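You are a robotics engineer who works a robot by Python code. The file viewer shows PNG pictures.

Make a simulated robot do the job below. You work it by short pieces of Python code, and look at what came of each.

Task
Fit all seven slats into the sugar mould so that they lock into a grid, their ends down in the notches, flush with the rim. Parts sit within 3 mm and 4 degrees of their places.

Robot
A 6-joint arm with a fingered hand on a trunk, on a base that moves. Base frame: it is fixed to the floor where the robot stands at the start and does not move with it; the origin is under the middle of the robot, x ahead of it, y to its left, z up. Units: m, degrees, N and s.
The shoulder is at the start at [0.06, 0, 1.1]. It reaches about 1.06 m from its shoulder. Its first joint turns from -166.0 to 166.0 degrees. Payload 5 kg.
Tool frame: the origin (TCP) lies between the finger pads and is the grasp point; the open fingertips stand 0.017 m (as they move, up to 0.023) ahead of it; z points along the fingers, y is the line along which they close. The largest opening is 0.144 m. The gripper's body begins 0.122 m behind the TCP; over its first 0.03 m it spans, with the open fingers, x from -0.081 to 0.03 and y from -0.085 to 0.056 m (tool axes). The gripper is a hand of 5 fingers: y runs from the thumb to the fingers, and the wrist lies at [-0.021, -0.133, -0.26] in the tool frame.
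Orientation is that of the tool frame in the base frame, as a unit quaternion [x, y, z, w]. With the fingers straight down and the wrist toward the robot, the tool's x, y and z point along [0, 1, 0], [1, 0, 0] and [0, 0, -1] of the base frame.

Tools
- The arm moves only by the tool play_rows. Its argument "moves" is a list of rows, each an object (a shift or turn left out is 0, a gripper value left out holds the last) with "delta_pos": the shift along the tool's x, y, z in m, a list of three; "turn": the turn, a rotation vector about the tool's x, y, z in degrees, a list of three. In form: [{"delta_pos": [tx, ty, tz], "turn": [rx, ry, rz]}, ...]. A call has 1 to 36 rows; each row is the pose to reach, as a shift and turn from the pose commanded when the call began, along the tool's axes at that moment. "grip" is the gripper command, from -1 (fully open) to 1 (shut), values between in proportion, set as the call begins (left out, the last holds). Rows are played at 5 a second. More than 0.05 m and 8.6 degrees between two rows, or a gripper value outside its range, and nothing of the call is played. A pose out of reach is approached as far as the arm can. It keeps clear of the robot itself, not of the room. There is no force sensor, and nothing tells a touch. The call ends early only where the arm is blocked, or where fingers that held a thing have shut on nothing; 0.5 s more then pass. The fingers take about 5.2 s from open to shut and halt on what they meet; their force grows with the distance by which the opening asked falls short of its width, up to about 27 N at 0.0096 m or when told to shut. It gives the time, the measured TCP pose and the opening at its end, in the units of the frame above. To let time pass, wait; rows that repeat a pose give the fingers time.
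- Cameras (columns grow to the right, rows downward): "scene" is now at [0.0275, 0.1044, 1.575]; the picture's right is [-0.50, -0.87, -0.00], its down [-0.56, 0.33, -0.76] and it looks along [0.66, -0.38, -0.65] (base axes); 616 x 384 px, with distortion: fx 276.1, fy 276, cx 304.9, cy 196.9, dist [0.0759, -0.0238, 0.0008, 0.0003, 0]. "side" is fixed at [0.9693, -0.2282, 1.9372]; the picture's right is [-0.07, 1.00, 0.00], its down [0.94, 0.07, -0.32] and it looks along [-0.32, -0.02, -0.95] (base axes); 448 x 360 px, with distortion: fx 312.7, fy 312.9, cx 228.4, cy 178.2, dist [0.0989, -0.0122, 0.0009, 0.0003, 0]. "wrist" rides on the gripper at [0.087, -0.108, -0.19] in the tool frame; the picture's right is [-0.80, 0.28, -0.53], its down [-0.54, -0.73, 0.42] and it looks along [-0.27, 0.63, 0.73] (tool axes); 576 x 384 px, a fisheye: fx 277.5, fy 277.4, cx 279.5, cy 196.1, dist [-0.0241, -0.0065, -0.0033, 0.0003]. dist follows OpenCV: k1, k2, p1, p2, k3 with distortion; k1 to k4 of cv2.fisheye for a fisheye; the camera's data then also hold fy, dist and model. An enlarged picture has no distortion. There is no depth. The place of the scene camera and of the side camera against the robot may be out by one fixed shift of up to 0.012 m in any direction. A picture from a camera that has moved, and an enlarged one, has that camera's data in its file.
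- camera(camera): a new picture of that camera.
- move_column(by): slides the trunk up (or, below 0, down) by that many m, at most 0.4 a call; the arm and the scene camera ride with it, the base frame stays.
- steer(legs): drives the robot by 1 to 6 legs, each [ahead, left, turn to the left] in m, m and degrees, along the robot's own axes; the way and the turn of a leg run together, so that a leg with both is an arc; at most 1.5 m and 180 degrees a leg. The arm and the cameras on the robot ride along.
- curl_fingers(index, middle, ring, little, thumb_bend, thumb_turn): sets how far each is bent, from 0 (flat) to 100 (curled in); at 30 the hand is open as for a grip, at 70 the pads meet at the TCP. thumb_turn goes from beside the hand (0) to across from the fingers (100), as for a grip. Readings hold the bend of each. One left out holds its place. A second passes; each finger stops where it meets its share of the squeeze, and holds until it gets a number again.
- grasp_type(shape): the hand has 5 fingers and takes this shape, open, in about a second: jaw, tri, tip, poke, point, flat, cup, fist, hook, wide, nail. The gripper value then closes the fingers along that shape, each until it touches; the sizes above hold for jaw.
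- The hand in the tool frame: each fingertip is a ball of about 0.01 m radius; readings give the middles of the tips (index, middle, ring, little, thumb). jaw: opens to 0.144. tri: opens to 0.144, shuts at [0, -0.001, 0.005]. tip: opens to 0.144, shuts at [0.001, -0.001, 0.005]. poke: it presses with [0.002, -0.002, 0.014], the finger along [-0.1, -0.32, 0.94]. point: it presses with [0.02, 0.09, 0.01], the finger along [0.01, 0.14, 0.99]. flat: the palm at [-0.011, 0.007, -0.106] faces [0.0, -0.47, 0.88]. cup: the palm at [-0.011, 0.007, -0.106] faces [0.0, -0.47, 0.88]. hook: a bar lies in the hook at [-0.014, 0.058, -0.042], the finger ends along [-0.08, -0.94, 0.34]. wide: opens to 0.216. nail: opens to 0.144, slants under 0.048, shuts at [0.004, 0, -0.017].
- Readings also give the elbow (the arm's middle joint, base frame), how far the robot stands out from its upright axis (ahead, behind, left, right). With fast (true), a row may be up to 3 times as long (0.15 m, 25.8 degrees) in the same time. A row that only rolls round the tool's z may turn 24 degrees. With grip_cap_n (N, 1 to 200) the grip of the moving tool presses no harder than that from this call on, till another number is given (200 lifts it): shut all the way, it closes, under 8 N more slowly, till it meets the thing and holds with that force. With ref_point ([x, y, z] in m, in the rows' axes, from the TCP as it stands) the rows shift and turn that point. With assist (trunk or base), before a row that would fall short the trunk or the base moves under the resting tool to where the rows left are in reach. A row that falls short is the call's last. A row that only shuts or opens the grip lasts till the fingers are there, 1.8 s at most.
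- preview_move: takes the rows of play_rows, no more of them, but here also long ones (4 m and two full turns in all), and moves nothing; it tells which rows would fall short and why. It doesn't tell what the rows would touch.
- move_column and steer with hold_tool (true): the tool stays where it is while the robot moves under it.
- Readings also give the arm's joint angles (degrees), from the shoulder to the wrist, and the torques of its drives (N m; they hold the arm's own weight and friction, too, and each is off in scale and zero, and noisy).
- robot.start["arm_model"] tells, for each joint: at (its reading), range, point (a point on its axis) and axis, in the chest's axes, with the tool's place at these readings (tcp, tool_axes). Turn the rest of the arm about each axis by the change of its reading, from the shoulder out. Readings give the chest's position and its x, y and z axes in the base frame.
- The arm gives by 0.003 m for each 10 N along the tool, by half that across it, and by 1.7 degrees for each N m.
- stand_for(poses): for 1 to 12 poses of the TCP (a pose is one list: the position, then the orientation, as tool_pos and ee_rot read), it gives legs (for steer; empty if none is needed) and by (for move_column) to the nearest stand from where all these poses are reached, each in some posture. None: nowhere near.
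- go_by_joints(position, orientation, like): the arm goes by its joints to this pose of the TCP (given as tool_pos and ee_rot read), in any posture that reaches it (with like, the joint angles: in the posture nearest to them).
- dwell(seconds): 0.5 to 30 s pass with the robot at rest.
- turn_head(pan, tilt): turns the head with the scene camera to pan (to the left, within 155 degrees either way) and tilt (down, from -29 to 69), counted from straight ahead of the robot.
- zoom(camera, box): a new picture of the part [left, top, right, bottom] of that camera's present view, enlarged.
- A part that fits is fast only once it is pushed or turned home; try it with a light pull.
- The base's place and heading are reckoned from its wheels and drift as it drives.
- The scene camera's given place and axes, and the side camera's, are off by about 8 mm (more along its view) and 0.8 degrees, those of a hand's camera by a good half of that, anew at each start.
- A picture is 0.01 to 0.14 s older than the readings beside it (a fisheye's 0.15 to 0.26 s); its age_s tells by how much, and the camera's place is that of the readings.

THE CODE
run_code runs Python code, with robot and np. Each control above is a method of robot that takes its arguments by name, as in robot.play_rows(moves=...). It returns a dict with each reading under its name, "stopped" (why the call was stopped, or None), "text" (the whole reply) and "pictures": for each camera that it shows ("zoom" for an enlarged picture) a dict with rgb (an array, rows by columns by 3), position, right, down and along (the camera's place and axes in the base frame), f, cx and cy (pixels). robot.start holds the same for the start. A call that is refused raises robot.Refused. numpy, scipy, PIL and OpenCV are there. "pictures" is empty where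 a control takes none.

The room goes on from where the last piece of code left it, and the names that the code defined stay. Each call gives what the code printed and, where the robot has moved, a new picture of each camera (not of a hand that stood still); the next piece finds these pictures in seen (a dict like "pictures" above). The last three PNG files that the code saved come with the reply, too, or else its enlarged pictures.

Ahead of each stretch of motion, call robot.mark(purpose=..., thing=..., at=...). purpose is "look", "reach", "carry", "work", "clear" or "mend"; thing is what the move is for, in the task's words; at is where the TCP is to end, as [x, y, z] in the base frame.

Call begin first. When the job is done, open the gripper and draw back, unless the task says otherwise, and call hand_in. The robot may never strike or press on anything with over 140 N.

Request:
begin()

```text
The code runs in /workdir/runs/start0.
time_s: 0.0
tool_pos: [0.1648, -0.3245, 1.1739]
ee_rot: [0.707, 0.707, 0.0, 0.0]
grip_width: 0.1435
shape: jaw
bend: [30.0, 30.0, 30.0, 30.0, 30.0, 97.0]
fingertips: [[0.0092, 0.0815, 0.0052], [-0.0156, 0.0818, 0.0051], [-0.0389, 0.0832, -0.0008], [-0.0609, 0.0798, -0.0255], [0.0006, -0.0826, 0.003]]
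joint angles: [94.5, -16.8, 0.0, 114.4, 3.9, 104.8, -131.2]
joint torques: [-1.12, -15.75, 0.21, -17.21, 2.92, 1.01, 0.15]
elbow: [0.0649, 0.0637, 1.4493]
trunk travel left (down, up): [-0.509, 0.081]
robot x, y, heading: [0.0019, 0.0003, -0.1]
stands out: [0.319, 0.319, 0.319, 0.414]
chest position: [-0.0011, 0.0008, 1.0995]
chest axes: [[1.0, 0.0, 0.0003], [0.0, 1.0, 0.0002], [-0.0003, -0.0002, 1.0]]
head pan, tilt: [-30.1, 40.5]
at 0 s; pictures: scene, wrist, side
```

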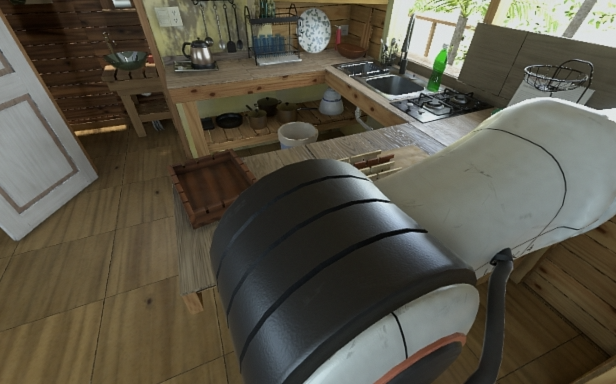

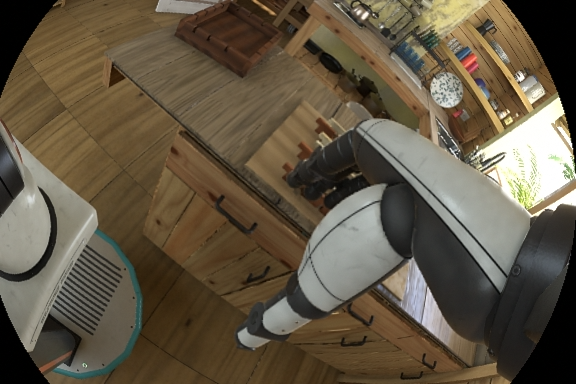

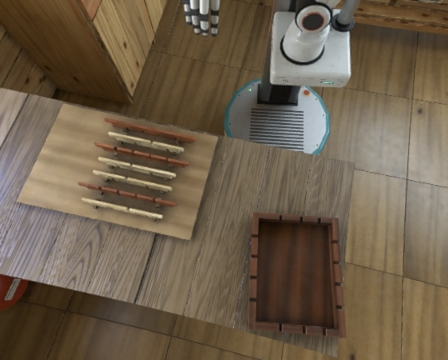

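```python
import json
print(robot.start.keys())
print(robot.start['arm_model'])
for k,v in robot.start['pictures'].items():
    print(k,{a:b for a,b in v.items() if a!='rgb'})
z1=robot.zoom(camera='side',box=[60,100,220,240])
z2=robot.zoom(camera='side',box=[230,200,370,350])
print(z1['text'])
print({a:b for a,b in z1['pictures']['zoom'].items() if a!='rgb'}, z1['pictures']['zoom']['rgb'].shape)
```

```text
dict_keys(['stopped', 'text', 'time_s', 'tool_pos', 'ee_rot', 'grip_width', 'shape', 'bend', 'fingertips', 'joint angles', 'joint torques', 'elbow', 'trunk travel left (down, up)', 'robot x, y, heading', 'stands out', 'chest position', 'chest axes', 'head pan, tilt', 'pictures', 'arm_model'])
{'at': [94.52, -16.8, 0.0, 114.42, 3.94, 104.79, -131.18], 'range': [[-164.0, 164.0], [-84.0, 118.0], [0.0, 0.0], [2.0, 147.0], [-164.0, 164.0], [-164.0, 164.0], [-172.0, 172.0]], 'point': [[0.0603, 0.0002, -0.1714], [0.0603, 0.0003, 0.0002], [0.0628, 0.0309, 0.1018], [0.0655, 0.0649, 0.3502], [0.0549, -0.07, 0.3716], [0.0331, -0.3456, 0.3347], [0.0752, -0.3456, 0.2788]], 'axis': [[-0.0003, -0.0002, -1.0], [0.9969, -0.0788, -0.0003], [0.0, 0.0, 0.0], [0.9969, -0.0788, -0.0003], [-0.0782, -0.9881, -0.1323], [0.8215, -0.5702, -0.0074], [0.6016, -0.0002, -0.7988]], 'slides': [False, False, False, False, False, False, False], 'tcp': [0.1663, -0.3244, 0.0744], 'tool_axes': [[0.0001, 1.0, -0.0002], [1.0, -0.0001, -0.0003], [-0.0003, -0.0002, -1.0]]}
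scene {'position': array([0.0275, 0.1044, 1.575 ]), 'right': array([-5.015e-01, -8.651e-01, -4.000e-04]), 'down': array([-0.5617,  0.3259, -0.7605]), 'along': array([ 0.658 , -0.3812, -0.6494]), 'f': 276.1, 'cx': 304.9, 'cy': 196.9, 'fy': 276.0, 'dist': array([ 0.0759, -0.0238,  0.0008,  0.0003,  0.    ]), 'model': 'radial', 'age_s': 0.055}
wrist {'position': array([ 0.059 , -0.2389,  1.3635]), 'right': array([ 0.2847, -0.7959,  0.5344]), 'down': array([-0.7246, -0.5436, -0.4237]), 'along': array([ 0.6277, -0.2666, -0.7314]), 'f': 277.5, 'cx': 279.5, 'cy': 196.1, 'fy': 277.4, 'dist': array([-0.0241, -0.0065, -0.0033,  0.0003]), 'model': 'fisheye', 'age_s': 0.16}
side {'position': array([ 0.9693, -0.2282,  1.9372]), 'right': array([-0.0691,  0.9976,  0.    ]), 'down': array([ 0.9438,  0.0654, -0.3239]), 'along': array([-0.3231, -0.0224, -0.9461]), 'f': 312.7, 'cx': 228.4, 'cy': 178.2, 'fy': 312.9, 'dist': array([ 0.0989, -0.0122,  0.0009,  0.0003,  0.    ]), 'model': 'radial', 'age_s': 0.035}
2.57 times; it has an f, cx and cy of its own
{'position': array([ 0.9693, -0.2282,  1.9372]), 'right': array([-0.0691,  0.9976,  0.    ]), 'down': array([ 0.9438,  0.0654, -0.3239]), 'along': array([-0.3231, -0.0224, -0.9461]), 'f': 805.1, 'cx': 445.9, 'cy': 200.1, 'age_s': 0.035} (358, 448, 3)
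at 0 s; pictures: 002_zoom.png, 003_zoom.png
```

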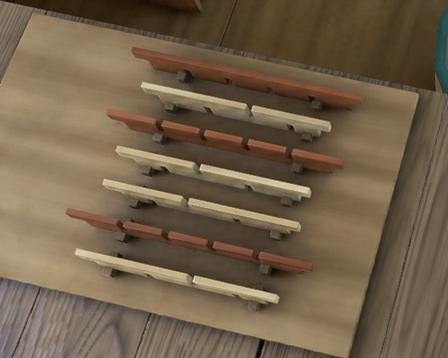

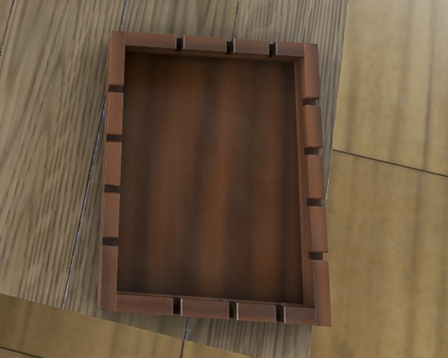

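```python
from PIL import Image
import cv2
def save(p,name,s=1):
    im=p['rgb'] if isinstance(p,dict) else p
    im=np.asarray(im).astype(np.uint8)
    if s!=1: im=cv2.resize(im,None,fx=s,fy=s,interpolation=cv2.INTER_CUBIC)
    Image.fromarray(im).save(name)
def zoom(cam,box):
    r=robot.zoom(camera=cam,box=[float(b) for b in box]); return r['pictures']['zoom']
Z={}
for nm,b in dict(a=[70,110,145,170],b=[130,110,205,170],c=[70,165,145,225],d=[130,165,205,225]).items():
    Z[nm]=zoom('side',b); print(nm,Z[nm]['rgb'].shape,Z[nm]['f'],Z[nm]['cx'],Z[nm]['cy'])
def mosaic(ps,f=None):
    f=f or ps[0]['f']
    lo=np.min([[(0-p['cx'])/p['f'],(0-p['cy'])/p['f']] for p in ps],0)
    hi=np.max([[(p['rgb'].shape[1]-1-p['cx'])/p['f'],(p['rgb'].shape[0]-1-p['cy'])/p['f']] for p in ps],0)
    W,H=((hi-lo)*f).astype(int)
    cx,cy=-lo*f
    acc=np.zeros((H,W,3));w=np.zeros((H,W))
    for p in ps:
        s=f/p['f']
        M=np.array([[s,0,cx-s*p['cx']],[0,s,cy-s*p['cy']]])
        m=np.zeros(p['rgb'].shape[:2],np.float32);m[2:-2,2:-2]=1
        mm=cv2.warpAffine(m,M,(W,H))
        acc+=cv2.warpAffine(p['rgb'].astype(np.float32),M,(W,H),flags=cv2.INTER_CUBIC,borderMode=cv2.BORDER_REPLICATE)*mm[...,None];w+=mm
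    out=dict(ps[0]);out.update(rgb=np.clip(acc/np.maximum(w,1e-6)[...,None],0,255).astype(np.uint8),f=f,cx=cx,cy=cy)
    return out
S0=mosaic(list(Z.values()),f=3000)
save(S0,'slats.png');print(S0['rgb'].shape,S0['cx'],S0['cy'])
ZM=[zoom('side',b) for b in ([240,205,315,265],[285,205,360,265],[240,245,315,305],[285,245,360,305],[240,285,315,345],[285,285,360,345])]
M0=mosaic(ZM,f=2600);save(M0,'mould.png');print(M0['rgb'].shape,M0['cx'],M0['cy'])
```

```text
a (358, 448, 3) 1889.0 940.7 407.2
b (358, 448, 3) 1878.9 586.9 407.4
c (358, 448, 3) 1886.4 940.2 78.9
d (358, 448, 3) 1873.9 585.9 78.8
(1095, 1272, 3) 1495.2290076335878 650.4869870669008
(1134, 984, 3) -93.81936773446952 -218.47231806359147
at 0 s; pictures: slats.png, mould.png
```

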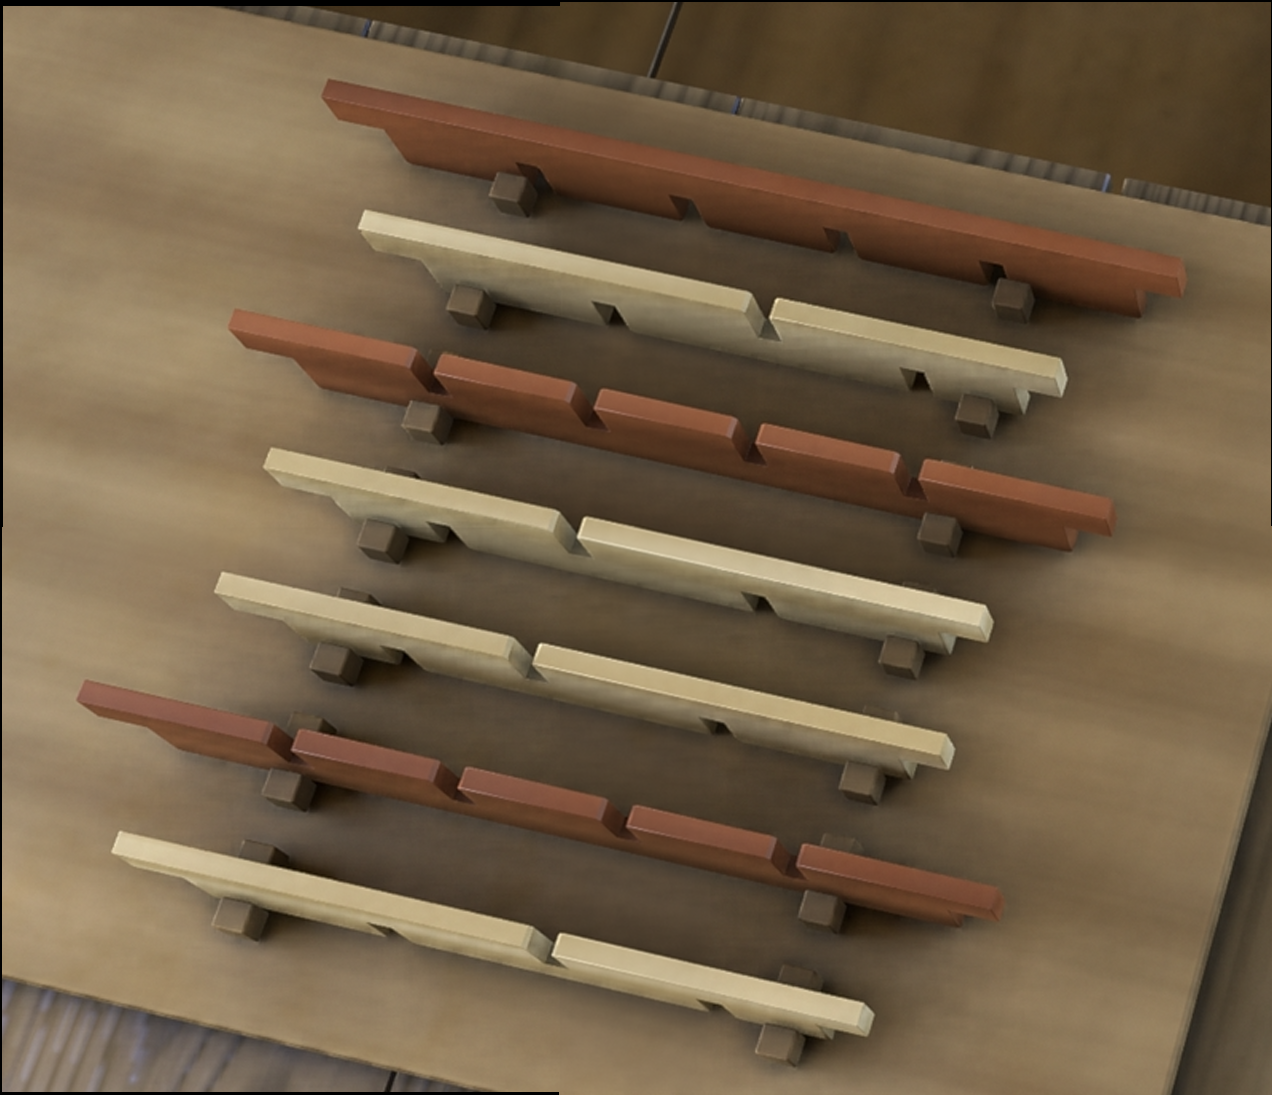

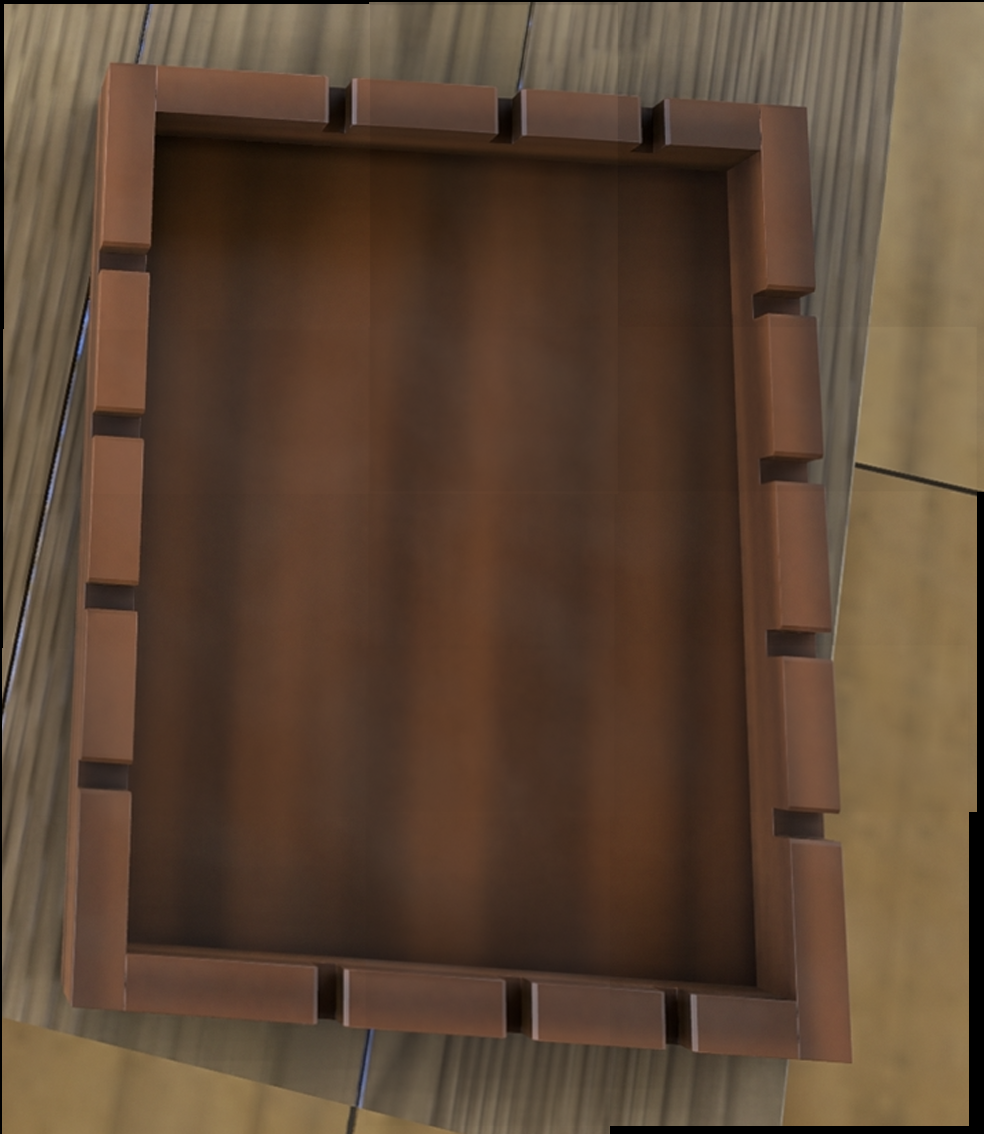

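```python
SC0=zoom('scene',[160,142,270,235]);save(SC0,'sc_mould.png',2)
SC1=zoom('scene',[325,135,435,200]);save(SC1,'sc_slats.png',2)
W0=zoom('wrist',[170,0,290,80]);save(W0,'w_mould.png',2)
for p in (SC0,SC1,W0): print({a:b for a,b in p.items() if a!='rgb'},p['rgb'].shape)
```

```text
{'position': array([0.0275, 0.1044, 1.575 ]), 'right': array([-5.015e-01, -8.651e-01, -4.000e-04]), 'down': array([-0.5617,  0.3259, -0.7605]), 'along': array([ 0.658 , -0.3812, -0.6494]), 'f': 1146.8, 'cx': 675.7, 'cy': 227.1, 'age_s': 0.055} (385, 616, 3)
{'position': array([0.0275, 0.1044, 1.575 ]), 'right': array([-5.015e-01, -8.651e-01, -4.000e-04]), 'down': array([-0.5617,  0.3259, -0.7605]), 'along': array([ 0.658 , -0.3812, -0.6494]), 'f': 1573.1, 'cx': -114.1, 'cy': 359.2, 'age_s': 0.055} (385, 616, 3)
{'position': array([ 0.059 , -0.2389,  1.3635]), 'right': array([ 0.2847, -0.7959,  0.5344]), 'down': array([-0.7246, -0.5436, -0.4237]), 'along': array([ 0.6277, -0.2666, -0.7314]), 'f': 999.8, 'cx': 529.0, 'cy': 985.6, 'age_s': 0.16} (576, 576, 3)
at 0 s; pictures: sc_mould.png, sc_slats.png, w_mould.png
```

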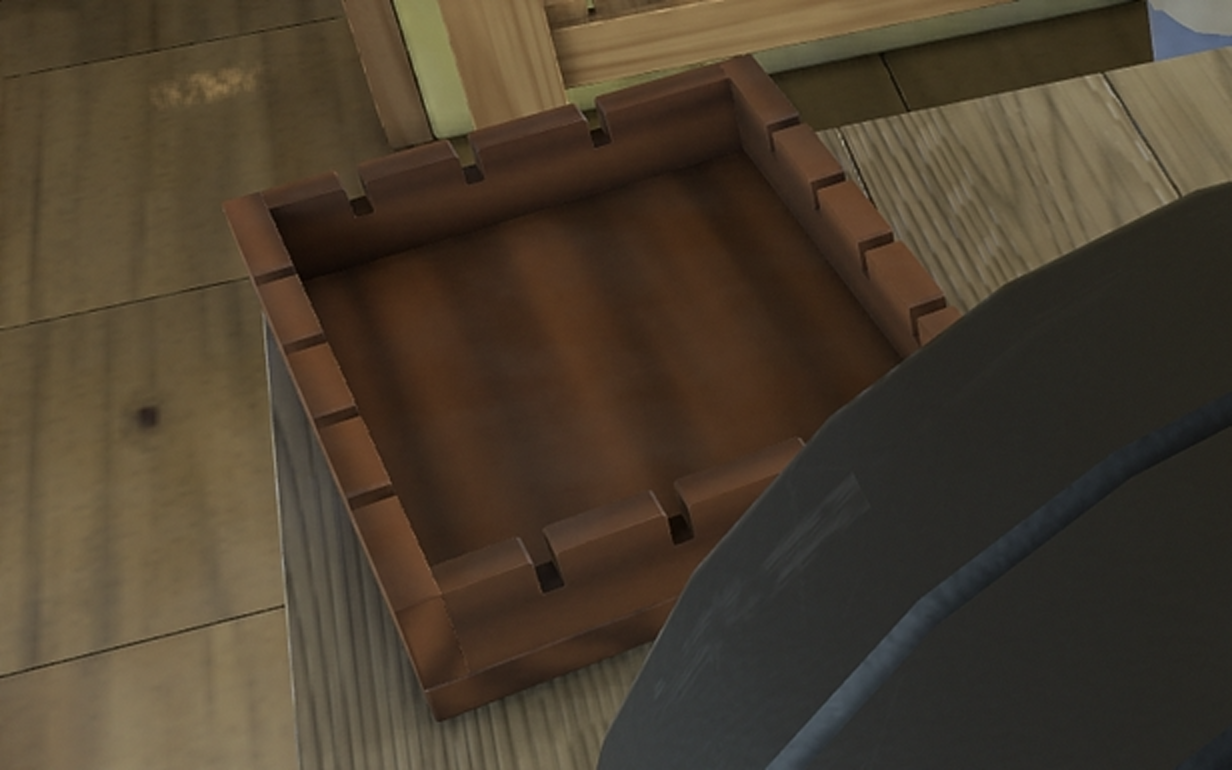

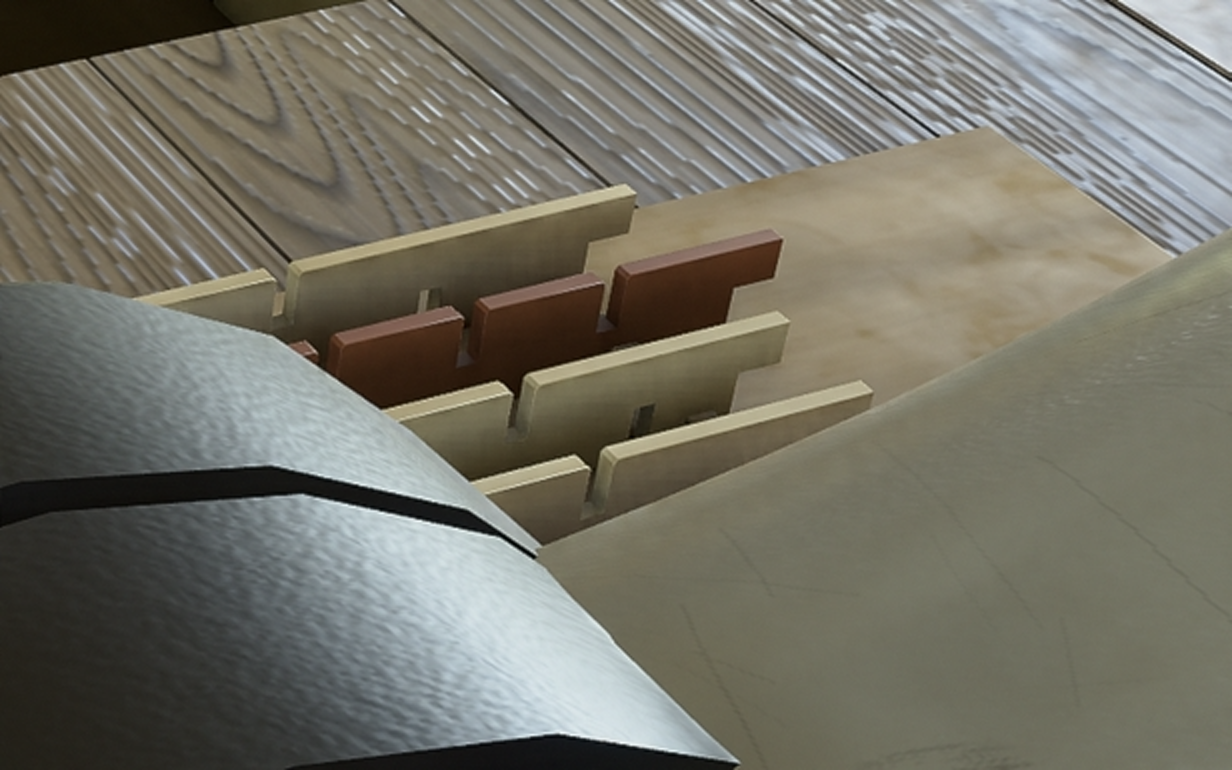

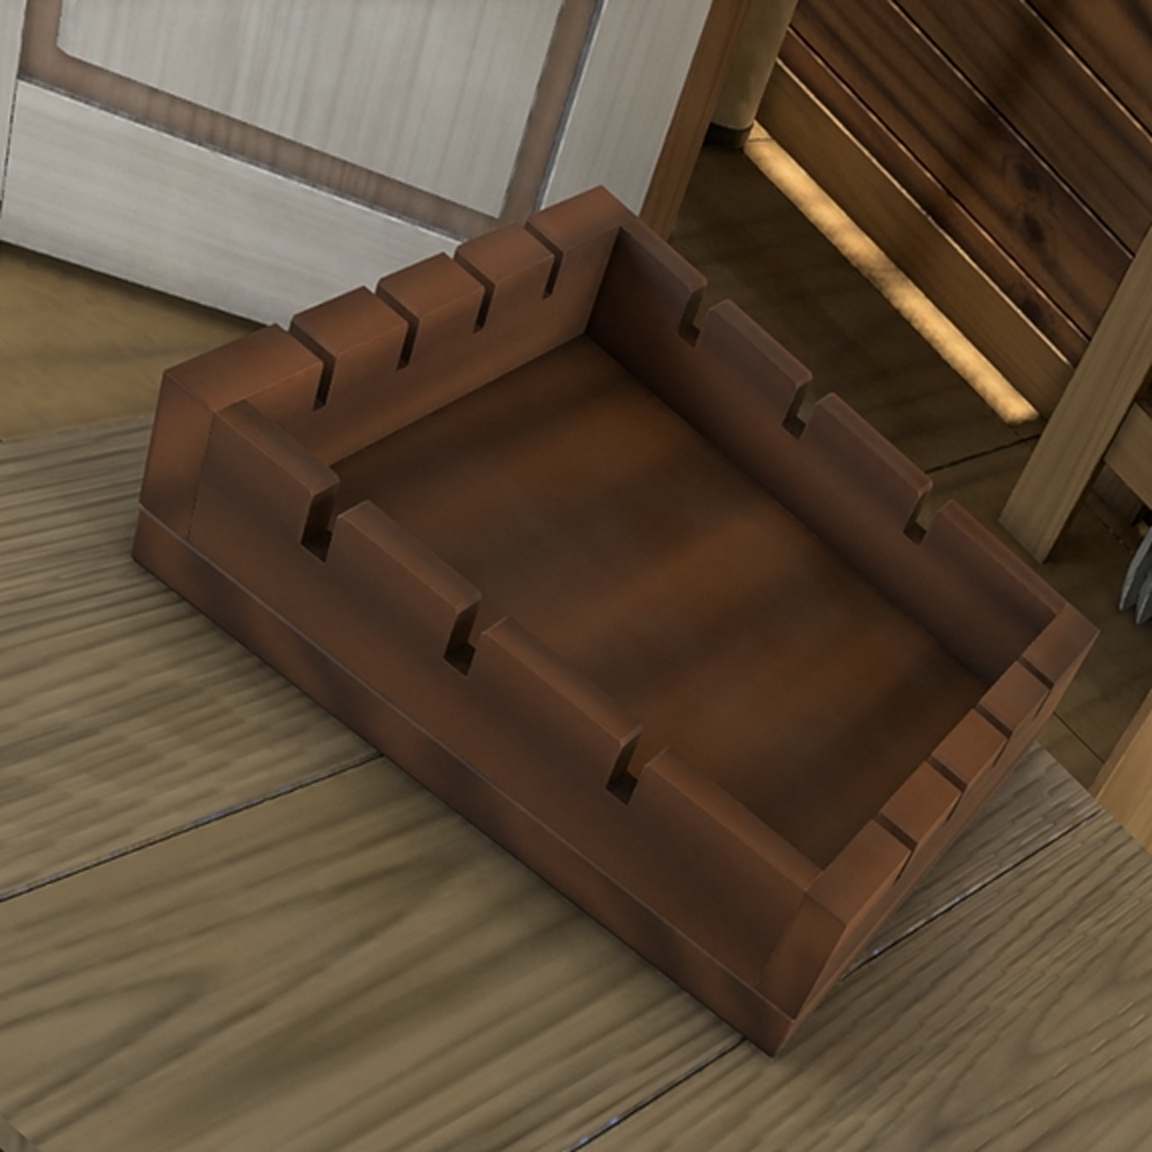

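```python
from scipy.spatial.transform import Rotation as Rot
from scipy.optimize import least_squares
np.set_printoptions(precision=4,suppress=True,linewidth=160)
def Rc(p):
    R=np.array([p['right'],p['down'],p['along']]).T
    u,s,vt=np.linalg.svd(R);return u@vt
def ray(p,uv,s=1):
    u=(uv[0]+.5)/s-.5;v=(uv[1]+.5)/s-.5
    d=Rc(p)@np.array([(u-p['cx'])/p['f'],(v-p['cy'])/p['f'],1]);return np.array(p['position']),d/np.linalg.norm(d)
def onz(p,uv,z,s=1):
    o,d=ray(p,uv,s);return o+d*(z-o[2])/d[2]
def tri(rs):
    A=np.zeros((3,3));b=np.zeros(3)
    for o,d in rs:
        P=np.eye(3)-np.outer(d,d);A+=P;b+=P@o
    x=np.linalg.solve(A,b)
    return x,[round(float(np.linalg.norm(np.cross(x-o,d))),4) for o,d in rs]
def proj(p,X,s=1):
    c=(np.atleast_2d(X)-p['position'])@Rc(p)
    return (np.c_[c[:,0]/c[:,2]*p['f']+p['cx'],c[:,1]/c[:,2]*p['f']+p['cy']]+.5)*s-.5
ms=dict(A=(110,63),B=(807,107),C=(852,1062),D=(73,1006))
sc=dict(B=(396,612),C=(224,204),D=(750,54))
wr=dict(B=(165,373),C=(603,185),D=(1099,630),A=(846,925))
for k in 'ABCD':
    rs=[ray(M0,ms[k]),ray(W0,wr[k],2)]
    print(k,'side+wrist',tri(rs))
    if k in sc:
        print(k,'side+scene',tri([rs[0],ray(SC0,sc[k],2)]))
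        print(k,'wr+scene',tri([rs[1],ray(SC0,sc[k],2)]))
# slat left ends (near-robot top corner)
for a,b in [((120,831),(636,195)),((85,681),(783,240)),((221,573),(789,323)),((270,449),(872,393))]:
    print(tri([ray(S0,a),ray(SC1,b,2)]))
```

```text
A side+wrist (array([ 0.7452, -0.1664,  0.9656]), [0.0005, 0.0005])
B side+wrist (array([0.7442, 0.0962, 0.9634]), [0.0027, 0.0027])
B side+scene (array([0.7446, 0.1021, 0.9661]), [0.004, 0.004])
B wr+scene (array([0.7691, 0.1058, 0.9478]), [0.0005, 0.0005])
C side+wrist (array([1.0718, 0.0976, 0.9666]), [0.0014, 0.0014])
C side+scene (array([1.0738, 0.108 , 0.9591]), [0.0062, 0.0062])
C wr+scene (array([1.1086, 0.1116, 0.947 ]), [0.0053, 0.0053])
D side+wrist (array([ 1.0724, -0.1645,  0.9686]), [0.0001, 0.0001])
D side+scene (array([ 1.0758, -0.1547,  0.9627]), [0.0096, 0.0096])
D wr+scene (array([ 1.1217, -0.1581,  0.9441]), [0.0056, 0.0056])
(array([ 0.7408, -0.6929,  0.9689]), [0.0124, 0.0124])
(array([ 0.6897, -0.7165,  0.9694]), [0.0118, 0.0118])
(array([ 0.648 , -0.6789,  0.9695]), [0.0116, 0.0116])
(array([ 0.6015, -0.6716,  0.97  ]), [0.0112, 0.0112])
at 0 s; pictures: none, as the robot has not moved
```

```python
z=0.96
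P={k:onz(M0,v,z) for k,v in ms.items()};print(P)
for a,b in ['AB','BC','CD','DA','AC','BD']: print(a,b,np.linalg.norm(P[a]-P[b]))
cM=np.mean(list(P.values()),0)
for nm,pts in dict(near=[(339,100),(509,111),(653,121)],far=[(331,996),(519,1010),(678,1021)],low=[(125,260),(119,425),(112,596),(105,775)],high=[(790,303),(799,470),(807,643),(815,825)]).items():
    print(nm,[ (onz(M0,q,z)-cM)[:2] for q in pts])
sl={1:[(326,87),(1184,269)],2:[(363,219),(764,302),(1063,368)],3:[(233,318),(428,358),(586,395),(749,429),(912,464),(1110,507)],4:[(267,457),(571,521),(988,615)],5:[(219,581),(525,648),(949,744)],6:[(82,689),(284,734),(452,772),(620,810),(789,848),(996,897)],7:[(116,840),(545,938),(866,1013)]}
for k,pts in sl.items():
    Q=np.array([onz(S0,q,0.955) for q in pts]);d=Q[-1]-Q[0];L=np.linalg.norm(d);c=(Q[0]+Q[-1])/2
    print(k,c,round(L,4),round(np.degrees(np.arctan2(d[1],d[0])),2),(Q[1:-1]-c)@d/L)
SA=zoom('side',[0,0,448,360]);save(SA,'side_all.png',3)
SCA=zoom('scene',[0,0,616,384]);save(SCA,'scene_all.png',2)
save(robot.start['pictures']['wrist'],'wrist_all.png',2)
```

```text
{'A': array([ 0.7439, -0.1656,  0.96  ]), 'B': array([0.7426, 0.1001, 0.96  ]), 'C': array([1.0723, 0.1012, 0.96  ]), 'D': array([ 1.0733, -0.1638,  0.96  ])}
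A B 0.26562774146240026
B C 0.3297534825792664
C D 0.26502389761756695
D A 0.32946946870479105
A C 0.42316896506418433
B D 0.4230967207148966
near [array([-0.1558, -0.0458]), array([-0.156 ,  0.0188]), array([-0.156 ,  0.0734])]
far [array([ 0.1561, -0.0438]), array([0.156 , 0.0204]), array([0.1557, 0.0746])]
low [array([-0.0896, -0.1247]), array([-0.0294, -0.1243]), array([ 0.0306, -0.1243]), array([ 0.0907, -0.1241])]
high [array([-0.0908,  0.1226]), array([-0.0305,  0.1234]), array([0.0294, 0.1238]), array([0.0899, 0.124 ])]
1 [ 0.47  -0.536  0.955] 0.3284 80.87 []
2 [ 0.5174 -0.5435  0.955 ] 0.2643 81.01 [0.0201]
3 [ 0.5646 -0.5517  0.955 ] 0.3268 81.04 [-0.0897 -0.03    0.0306  0.0908]
4 [ 0.6124 -0.5591  0.955 ] 0.2651 81.03 [-0.0199]
5 [ 0.6598 -0.5665  0.955 ] 0.2649 80.99 [-0.0204]
6 [ 0.7072 -0.5746  0.955 ] 0.3273 80.95 [-0.0901 -0.0294  0.0307  0.0907]
7 [ 0.7546 -0.582   0.955 ] 0.2649 80.99 [0.0202]
at 0 s; pictures: side_all.png, scene_all.png, wrist_all.png
```

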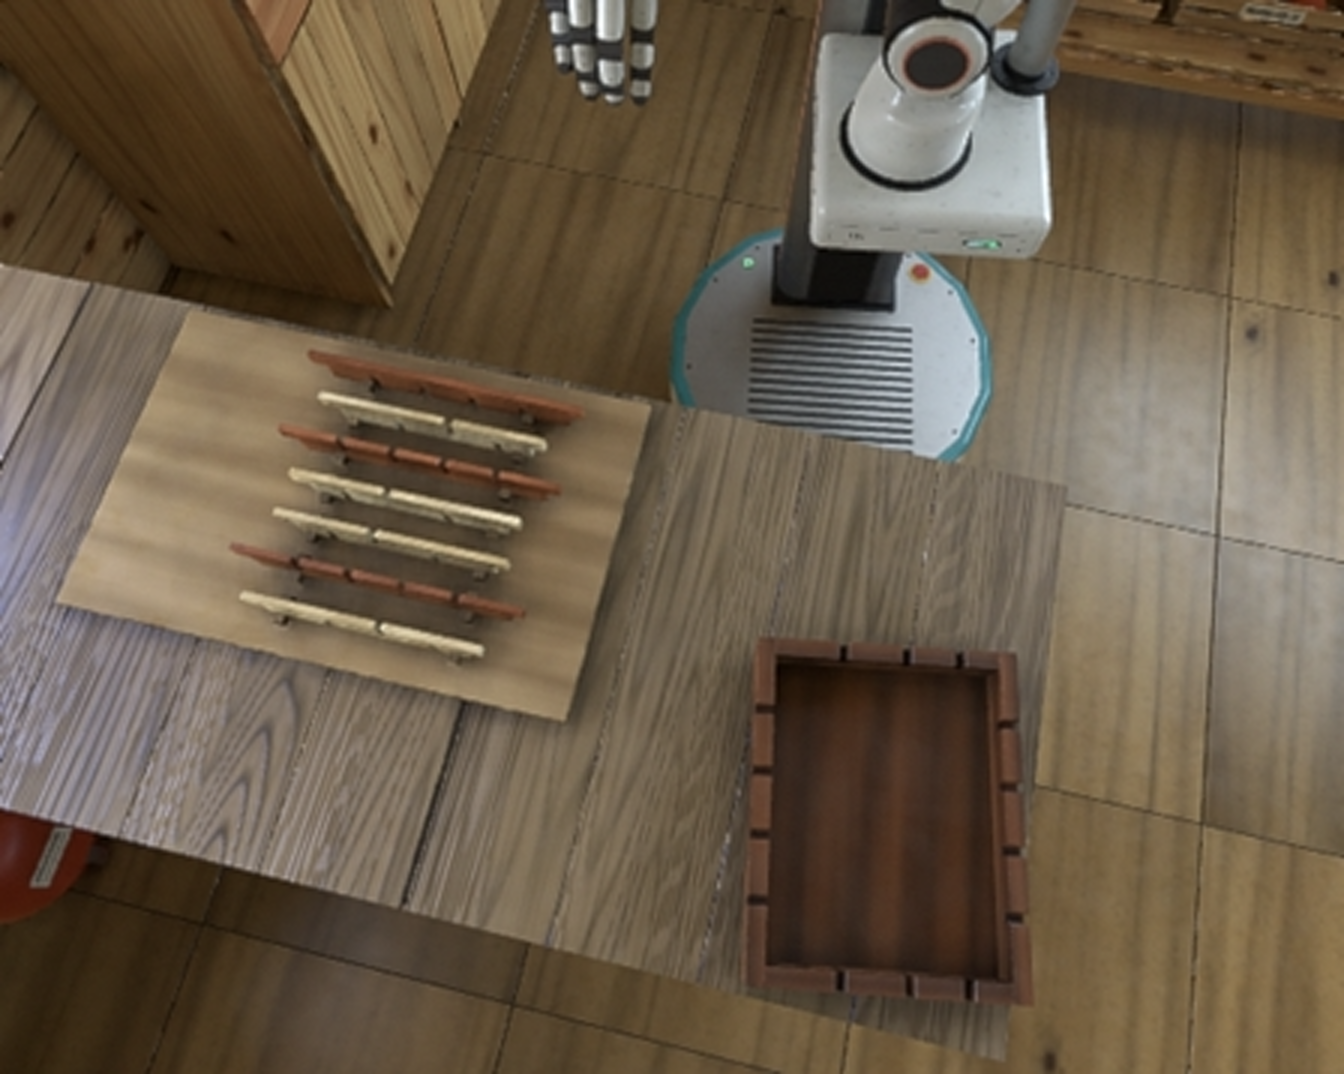

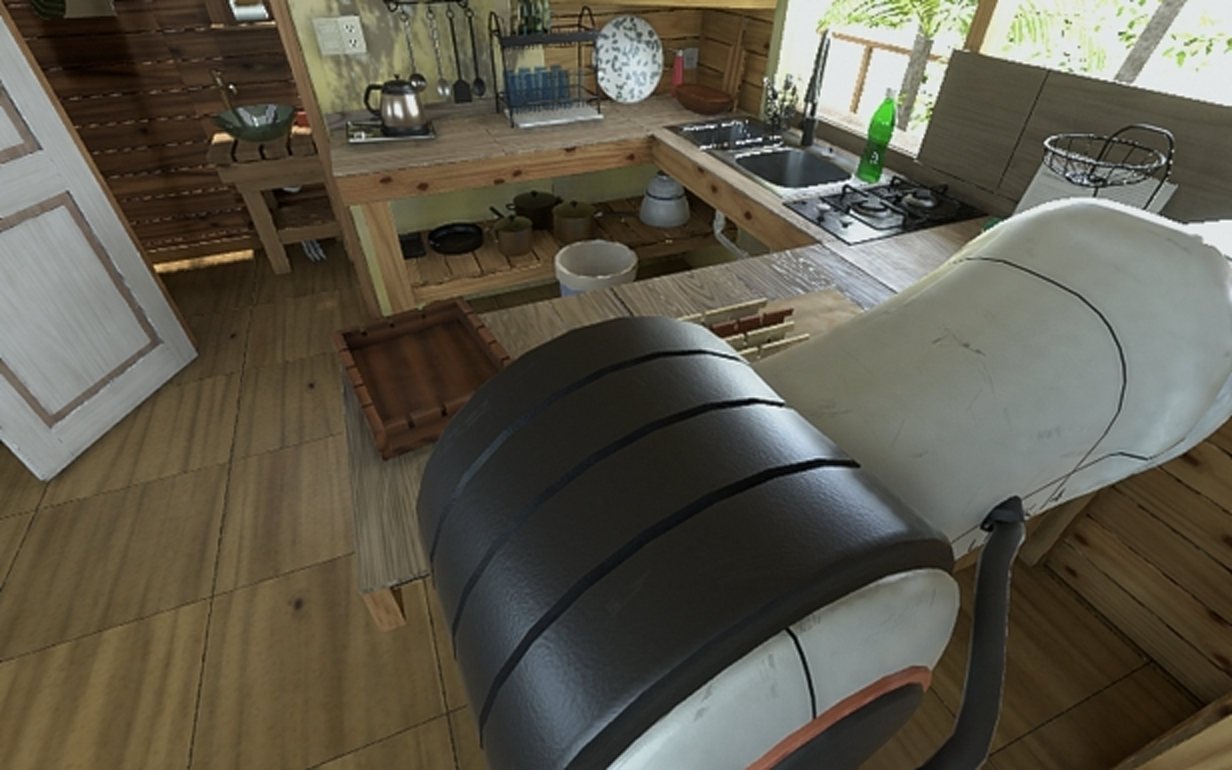

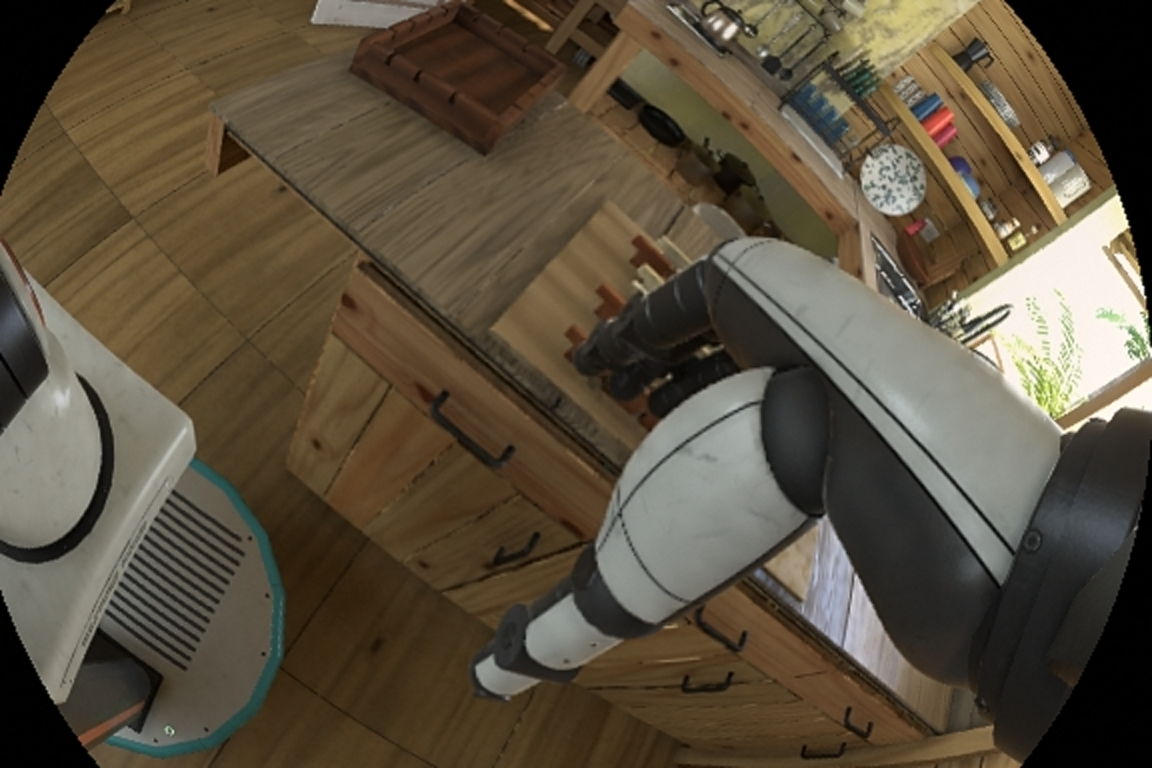

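```python
def fray(p,uv):
    K=np.array([[p['f'],0,p['cx']],[0,p['fy'],p['cy']],[0,0,1]])
    x=(uv[0]-p['cx'])/p['f'];y=(uv[1]-p['cy'])/p['fy'];td=np.hypot(x,y);k=p['dist'];t=td
    for i in range(30): t=td/(1+k[0]*t**2+k[1]*t**4+k[2]*t**6+k[3]*t**8)
    return np.array(p['position']),Rc(p)@np.array([x/td*np.sin(t),y/td*np.sin(t),np.cos(t)])
def fz(p,uv,z):
    o,d=fray(p,uv);return o+d*(z-o[2])/d[2]
pw=robot.start['pictures']['wrist']
for nm,uv,zz in [('cab floor corner',(290,468),0),('cab floor',(420,572),0),('cab floor',(580,690),0),('counter corner',(210,105),.89),('counter edge',(360,245),.89),('counter edge',(610,470),.89),('cab top',(360,262),.85),('handle',(436,410),.75),('handle',(497,463),.75),('base',(283,620),.3),('base',(240,510),.3),('trunk',(192,425),.9),('wall',(680,750),0)]:
    print(nm,fz(pw,np.array(uv)/2,zz))
for nm,uv,zz in [('counter',(1066,487),.89),('counter',(0,265),.89),('counter',(1006,1060),.89),('wall',(390,305),0),('wall',(180,270),0),('wall',(505,0),0),('base',(672,350),.3),('base',(992,350),.3),('trunk',(812,243),.9),('trunk',(1035,255),.9)]:
    print(nm,onz(SA,uv,zz,3))
AM=robot.start['arm_model']
q0=np.array(AM['at']);JP=np.array(AM['point']);JA=np.array(AM['axis']);JR=np.array(AM['range'])
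T0=np.eye(4);T0[:3,:3]=Rot.from_matrix(np.array(AM['tool_axes']).T).as_matrix();T0[:3,3]=AM['tcp']
IDX=[0,1,3,4,5,6]
def fk(q,full=False):
    T=np.eye(4);pts=[];axs=[]
    for i in IDX:
        a=JA[i]/np.linalg.norm(JA[i])
        pts.append(T[:3,:3]@JP[i]+T[:3,3]);axs.append(T[:3,:3]@a)
        R=cv2.Rodrigues(a*np.radians(q[i]-q0[i]))[0];E=np.eye(4);E[:3,:3]=R;E[:3,3]=JP[i]-R@JP[i];T=T@E
    T=T@T0
    return (T,np.array(pts),np.array(axs)) if full else T
def ik(Tg,q,n=60):
    q=np.array(q,float)
    for it in range(n):
        T,pts,axs=fk(q,True)
        e=np.r_[Tg[:3,3]-T[:3,3],0.3*cv2.Rodrigues(Tg[:3,:3]@T[:3,:3].T)[0].ravel()]
        if np.linalg.norm(e)<2e-5:break
        J=np.r_[np.cross(axs,T[:3,3]-pts).T,0.3*axs.T]
        dq=np.linalg.solve(J.T@J+1e-5*np.eye(6),J.T@e);m=np.abs(dq).max()
        if m>.3:dq*=.3/m
        q[IDX]+=np.degrees(dq);q=np.clip(q,JR[:,0],JR[:,1])
    return q,np.linalg.norm(e)
def Rtool(psi):
    c,s=np.cos(np.radians(psi)),np.sin(np.radians(psi))
    return np.array([[-s,c,0],[c,s,0],[0,0,-1.]]).T
def mk(R,p):
    T=np.eye(4);T[:3,:3]=R;T[:3,3]=p;return T
def Rz(a): return Rot.from_euler('z',a,degrees=True).as_matrix()
inv=np.linalg.inv
print(fk(q0),Rtool(0))
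```

```text
cab floor corner [ 0.5211 -0.1419  0.    ]
cab floor [ 0.4622 -0.5622  0.    ]
cab floor [ 0.3481 -1.1264  0.    ]
counter corner [0.5342 0.1804 0.89  ]
counter edge [ 0.4792 -0.1249  0.89  ]
counter edge [ 0.411  -0.5054  0.89  ]
cab top [ 0.4923 -0.13    0.85  ]
handle [ 0.4415 -0.3131  0.75  ]
handle [ 0.423  -0.4178  0.75  ]
base [ 0.1502 -0.2916  0.3   ]
base [ 0.2894 -0.122   0.3   ]
trunk [ 0.1961 -0.1114  0.9   ]
wall [ 0.261  -1.5736  0.    ]
counter [0.5227 0.1886 0.89  ]
counter [ 0.3109 -1.146   0.89  ]
counter [1.1274 0.0954 0.89  ]
wall [-0.2048 -0.9924  0.    ]
wall [-0.2644 -1.5002  0.    ]
wall [-1.1391 -0.8458  0.    ]
base [ 0.0382 -0.3161  0.3   ]
base [-0.0043  0.2982  0.3   ]
trunk [ 0.2138 -0.1176  0.9   ]
trunk [0.2122 0.1642 0.9   ]
[[ 0.0001  1.     -0.0003  0.1663]
 [ 1.     -0.0001 -0.0002 -0.3244]
 [-0.0002 -0.0003 -1.      0.0744]
 [ 0.      0.      0.      1.    ]] [[-0.  1.  0.]
 [ 1.  0.  0.]
 [ 0.  0. -1.]]
at 0 s; pictures: none, as the robot has not moved
```

```python
SLc={1:(0.47,-0.536),2:(0.5174,-0.5435),3:(0.5646,-0.5517),4:(0.6124,-0.5591),5:(0.6598,-0.5665),6:(0.7072,-0.5746),7:(0.7546,-0.582)}
def poses(zs=(0.95,1.04)):
    out=[]
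    for zz in zs:
        for k in (1,7): out.append((f'p{k}',(*SLc[k],zz),-9))
        for k in (4,5): out.append((f'p{k}r',(*SLc[k],zz),171))
        for dy in (-.045,.074): out.append((f'L{dy}',(0.908,-0.032+dy,zz),90))
        for dx in (-.09,.09): out.append((f'S{dx}',(0.908+dx,-0.032,zz),0))
    return out
def chest(b): return mk(Rz(b[2]),[b[0],b[1],1.0995+b[3]])
def track(b,q,Ta,Tb,n=12):
    C=inv(chest(b));rv=Rot.from_matrix(Tb[:3,:3]@Ta[:3,:3].T).as_rotvec();qs=[];em=0
    for s in np.linspace(0,1,n+1)[1:]:
        T=mk(Rot.from_rotvec(rv*s).as_matrix()@Ta[:3,:3],Ta[:3,3]*(1-s)+Tb[:3,3]*s)
        q,e=ik(C@T,q);qs.append(q);em=max(em,e)
    return q,e,em,np.array(qs)
for b in [(0.11,-0.2,-9,0.08),(0.12,-0.13,-9,0.08),(0.10,-0.27,0,0.08)]:
    print(b)
    Ts=chest(b)@T0;Th=mk(Rtool(-9),[0.56,-0.55,1.05])
    qh,e,em,_=track(b,q0,Ts,Th);print(qh,e,em)
    Tm=mk(Rtool(80),[0.66,-0.35,1.05]);qm,e,em,_=track(b,qh,Th,Tm)
    for nm,p,psi in poses():
        q,e,em,_=track(b,qm,Tm,mk(Rtool(psi),p));print(nm,p[2],q.round(0),round(e,4),round(em,4))
```

```text
(0.11, -0.2, -9, 0.08)
[ 44.1678   5.9819   0.     121.2767  38.0306  39.7198 -90.8749] 2.8923656960804754e-06 3.486684645938066e-06
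p1 0.95 [  54.   10.    0.  135.   61.   36. -124.] 0.0 0.0
p7 0.95 [ 31.  37.   0.  93.  39.  29. -77.] 0.0 0.0
p4r 0.95 [  20.   46.    0.   75.  -50.  116. -172.] 0.3389 0.3389
p5r 0.95 [  18.   54.    0.   61.  -55.  125. -172.] 0.3663 0.3663
L-0.045 0.95 [  -9.   73.    0.   28.    8.   98. -126.] 0.0 0.0
L0.074 0.95 [ -18.   79.    0.   17.    8.   96. -115.] 0.0013 0.0013
S-0.09 0.95 [-26.  31.   0. 103. -48.  17.  52.] 0.0 0.0
S0.09 0.95 [-22.  58.   0.  55. -24.  36.  13.] 0.0 0.0
p1 1.04 [  54.   -2.    0.  132.   40.   45. -104.] 0.0 0.0
p7 1.04 [ 31.  29.   0.  90.  25.  38. -66.] 0.0 0.0
p4r 1.04 [  19.   40.    0.   72.  -58.  129. -172.] 0.3879 0.3879
p5r 1.04 [  17.   48.    0.   58.  -65.  140. -172.] 0.4241 0.4241
L-0.045 1.04 [  -9.   72.    0.   16.    1.  111. -125.] 0.0011 0.0011
L0.074 1.04 [ -18.   80.    0.    2.    1.  111. -114.] 0.0109 0.0109
S-0.09 1.04 [-26.  23.   0. 100. -33.  27.  31.] 0.0 0.0
S0.09 1.04 [-22.  53.   0.  52. -24.  47.   7.] 0.0 0.0
(0.12, -0.13, -9, 0.08)
[ 50.1603  13.5171   0.     111.6482  35.1575  45.5836 -95.3659] 3.2892703431293645e-06 3.2892703431293645e-06
p1 0.95 [  60.   17.    0.  125.   53.   41. -123.] 0.0 0.0
p7 0.95 [ 36.  42.   0.  83.  35.  36. -79.] 0.0 0.0
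p4r 0.95 [  25.   51.    0.   67.  -55.  119. -172.] 0.3754 0.3754
p5r 0.95 [  23.   59.    0.   52.  -61.  130. -172.] 0.4101 0.4101
L-0.045 0.95 [  -4.   69.    0.   34.    7.   99. -133.] 0.0 0.0
L0.074 0.95 [ -13.   69.    0.   35.   11.   91. -123.] 0.0 0.0
S-0.09 0.95 [-19.  27.   0. 108. -40.  11.  41.] 0.0 0.0
S0.09 0.95 [-16.  53.   0.  64. -17.  31.   6.] 0.0 0.0
p1 1.04 [  60.    7.    0.  122.   37.   50. -108.] 0.0 0.0
p7 1.04 [ 36.  36.   0.  80.  24.  44. -71.] 0.0 0.0
p4r 1.04 [  24.   44.    0.   65.  -63.  133. -172.] 0.4272 0.4272
p5r 1.04 [  22.   54.    0.   48.  -72.  146. -172.] 0.4762 0.4762
L-0.045 1.04 [  -4.   67.    0.   25.    1.  111. -132.] 0.0 0.0
L0.074 1.04 [ -13.   66.    0.   28.    5.  102. -121.] 0.0 0.0
S-0.09 1.04 [-19.  19.   0. 106. -23.  23.  19.] 0.0 0.0
S0.09 1.04 [-16.  48.   0.  60. -18.  41.   1.] 0.0 0.0
(0.1, -0.27, 0, 0.08)
[ 46.654    0.0091   0.     128.2388  39.1059  34.4566 -84.3394] 1.4185678535695435e-06 2.667804631428062e-06
p1 0.95 [  57.    3.    0.  143.   69.   32. -125.] 0.0 0.0
p7 0.95 [ 34.  33.   0.  99.  42.  23. -73.] 0.0 0.0
p4r 0.95 [  24.   44.    0.   79.  -47.  114. -172.] 0.3105 0.3105
p5r 0.95 [  23.   51.    0.   66.  -51.  123. -172.] 0.335 0.335
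L-0.045 0.95 [  -4.   77.    0.   19.    7.   98. -120.] 0.0039 0.0039
L0.074 0.95 [ -13.   73.    0.   27.   12.   87. -110.] 0.0209 0.0209
S-0.09 0.95 [-22.  34.   0.  97. -50.  22.  55.] 0.0 0.0
S0.09 0.95 [-17.  64.   0.  44. -28.  43.  16.] 0.0 0.0
p1 1.04 [ 57. -10.   0. 140.  42.  40. -98.] 0.0 0.0
p7 1.04 [ 34.  25.   0.  97.  25.  32. -59.] 0.0 0.0
p4r 1.04 [  24.   37.    0.   77.  -54.  128. -172.] 0.3577 0.3577
p5r 1.04 [  22.   45.    0.   63.  -60.  137. -172.] 0.389 0.389
L-0.045 1.04 [  -4.   80.    0.    2.   -1.  114. -119.] 0.0132 0.0132
L0.074 1.04 [ -13.   77.    0.    9.    4.  103. -108.] 0.0338 0.0338
S-0.09 1.04 [-22.  27.   0.  94. -38.  32.  37.] 0.0 0.0
S0.09 1.04 [-17.  60.   0.  39. -28.  54.   9.] 0.0 0.0
at 0 s; pictures: none, as the robot has not moved
```

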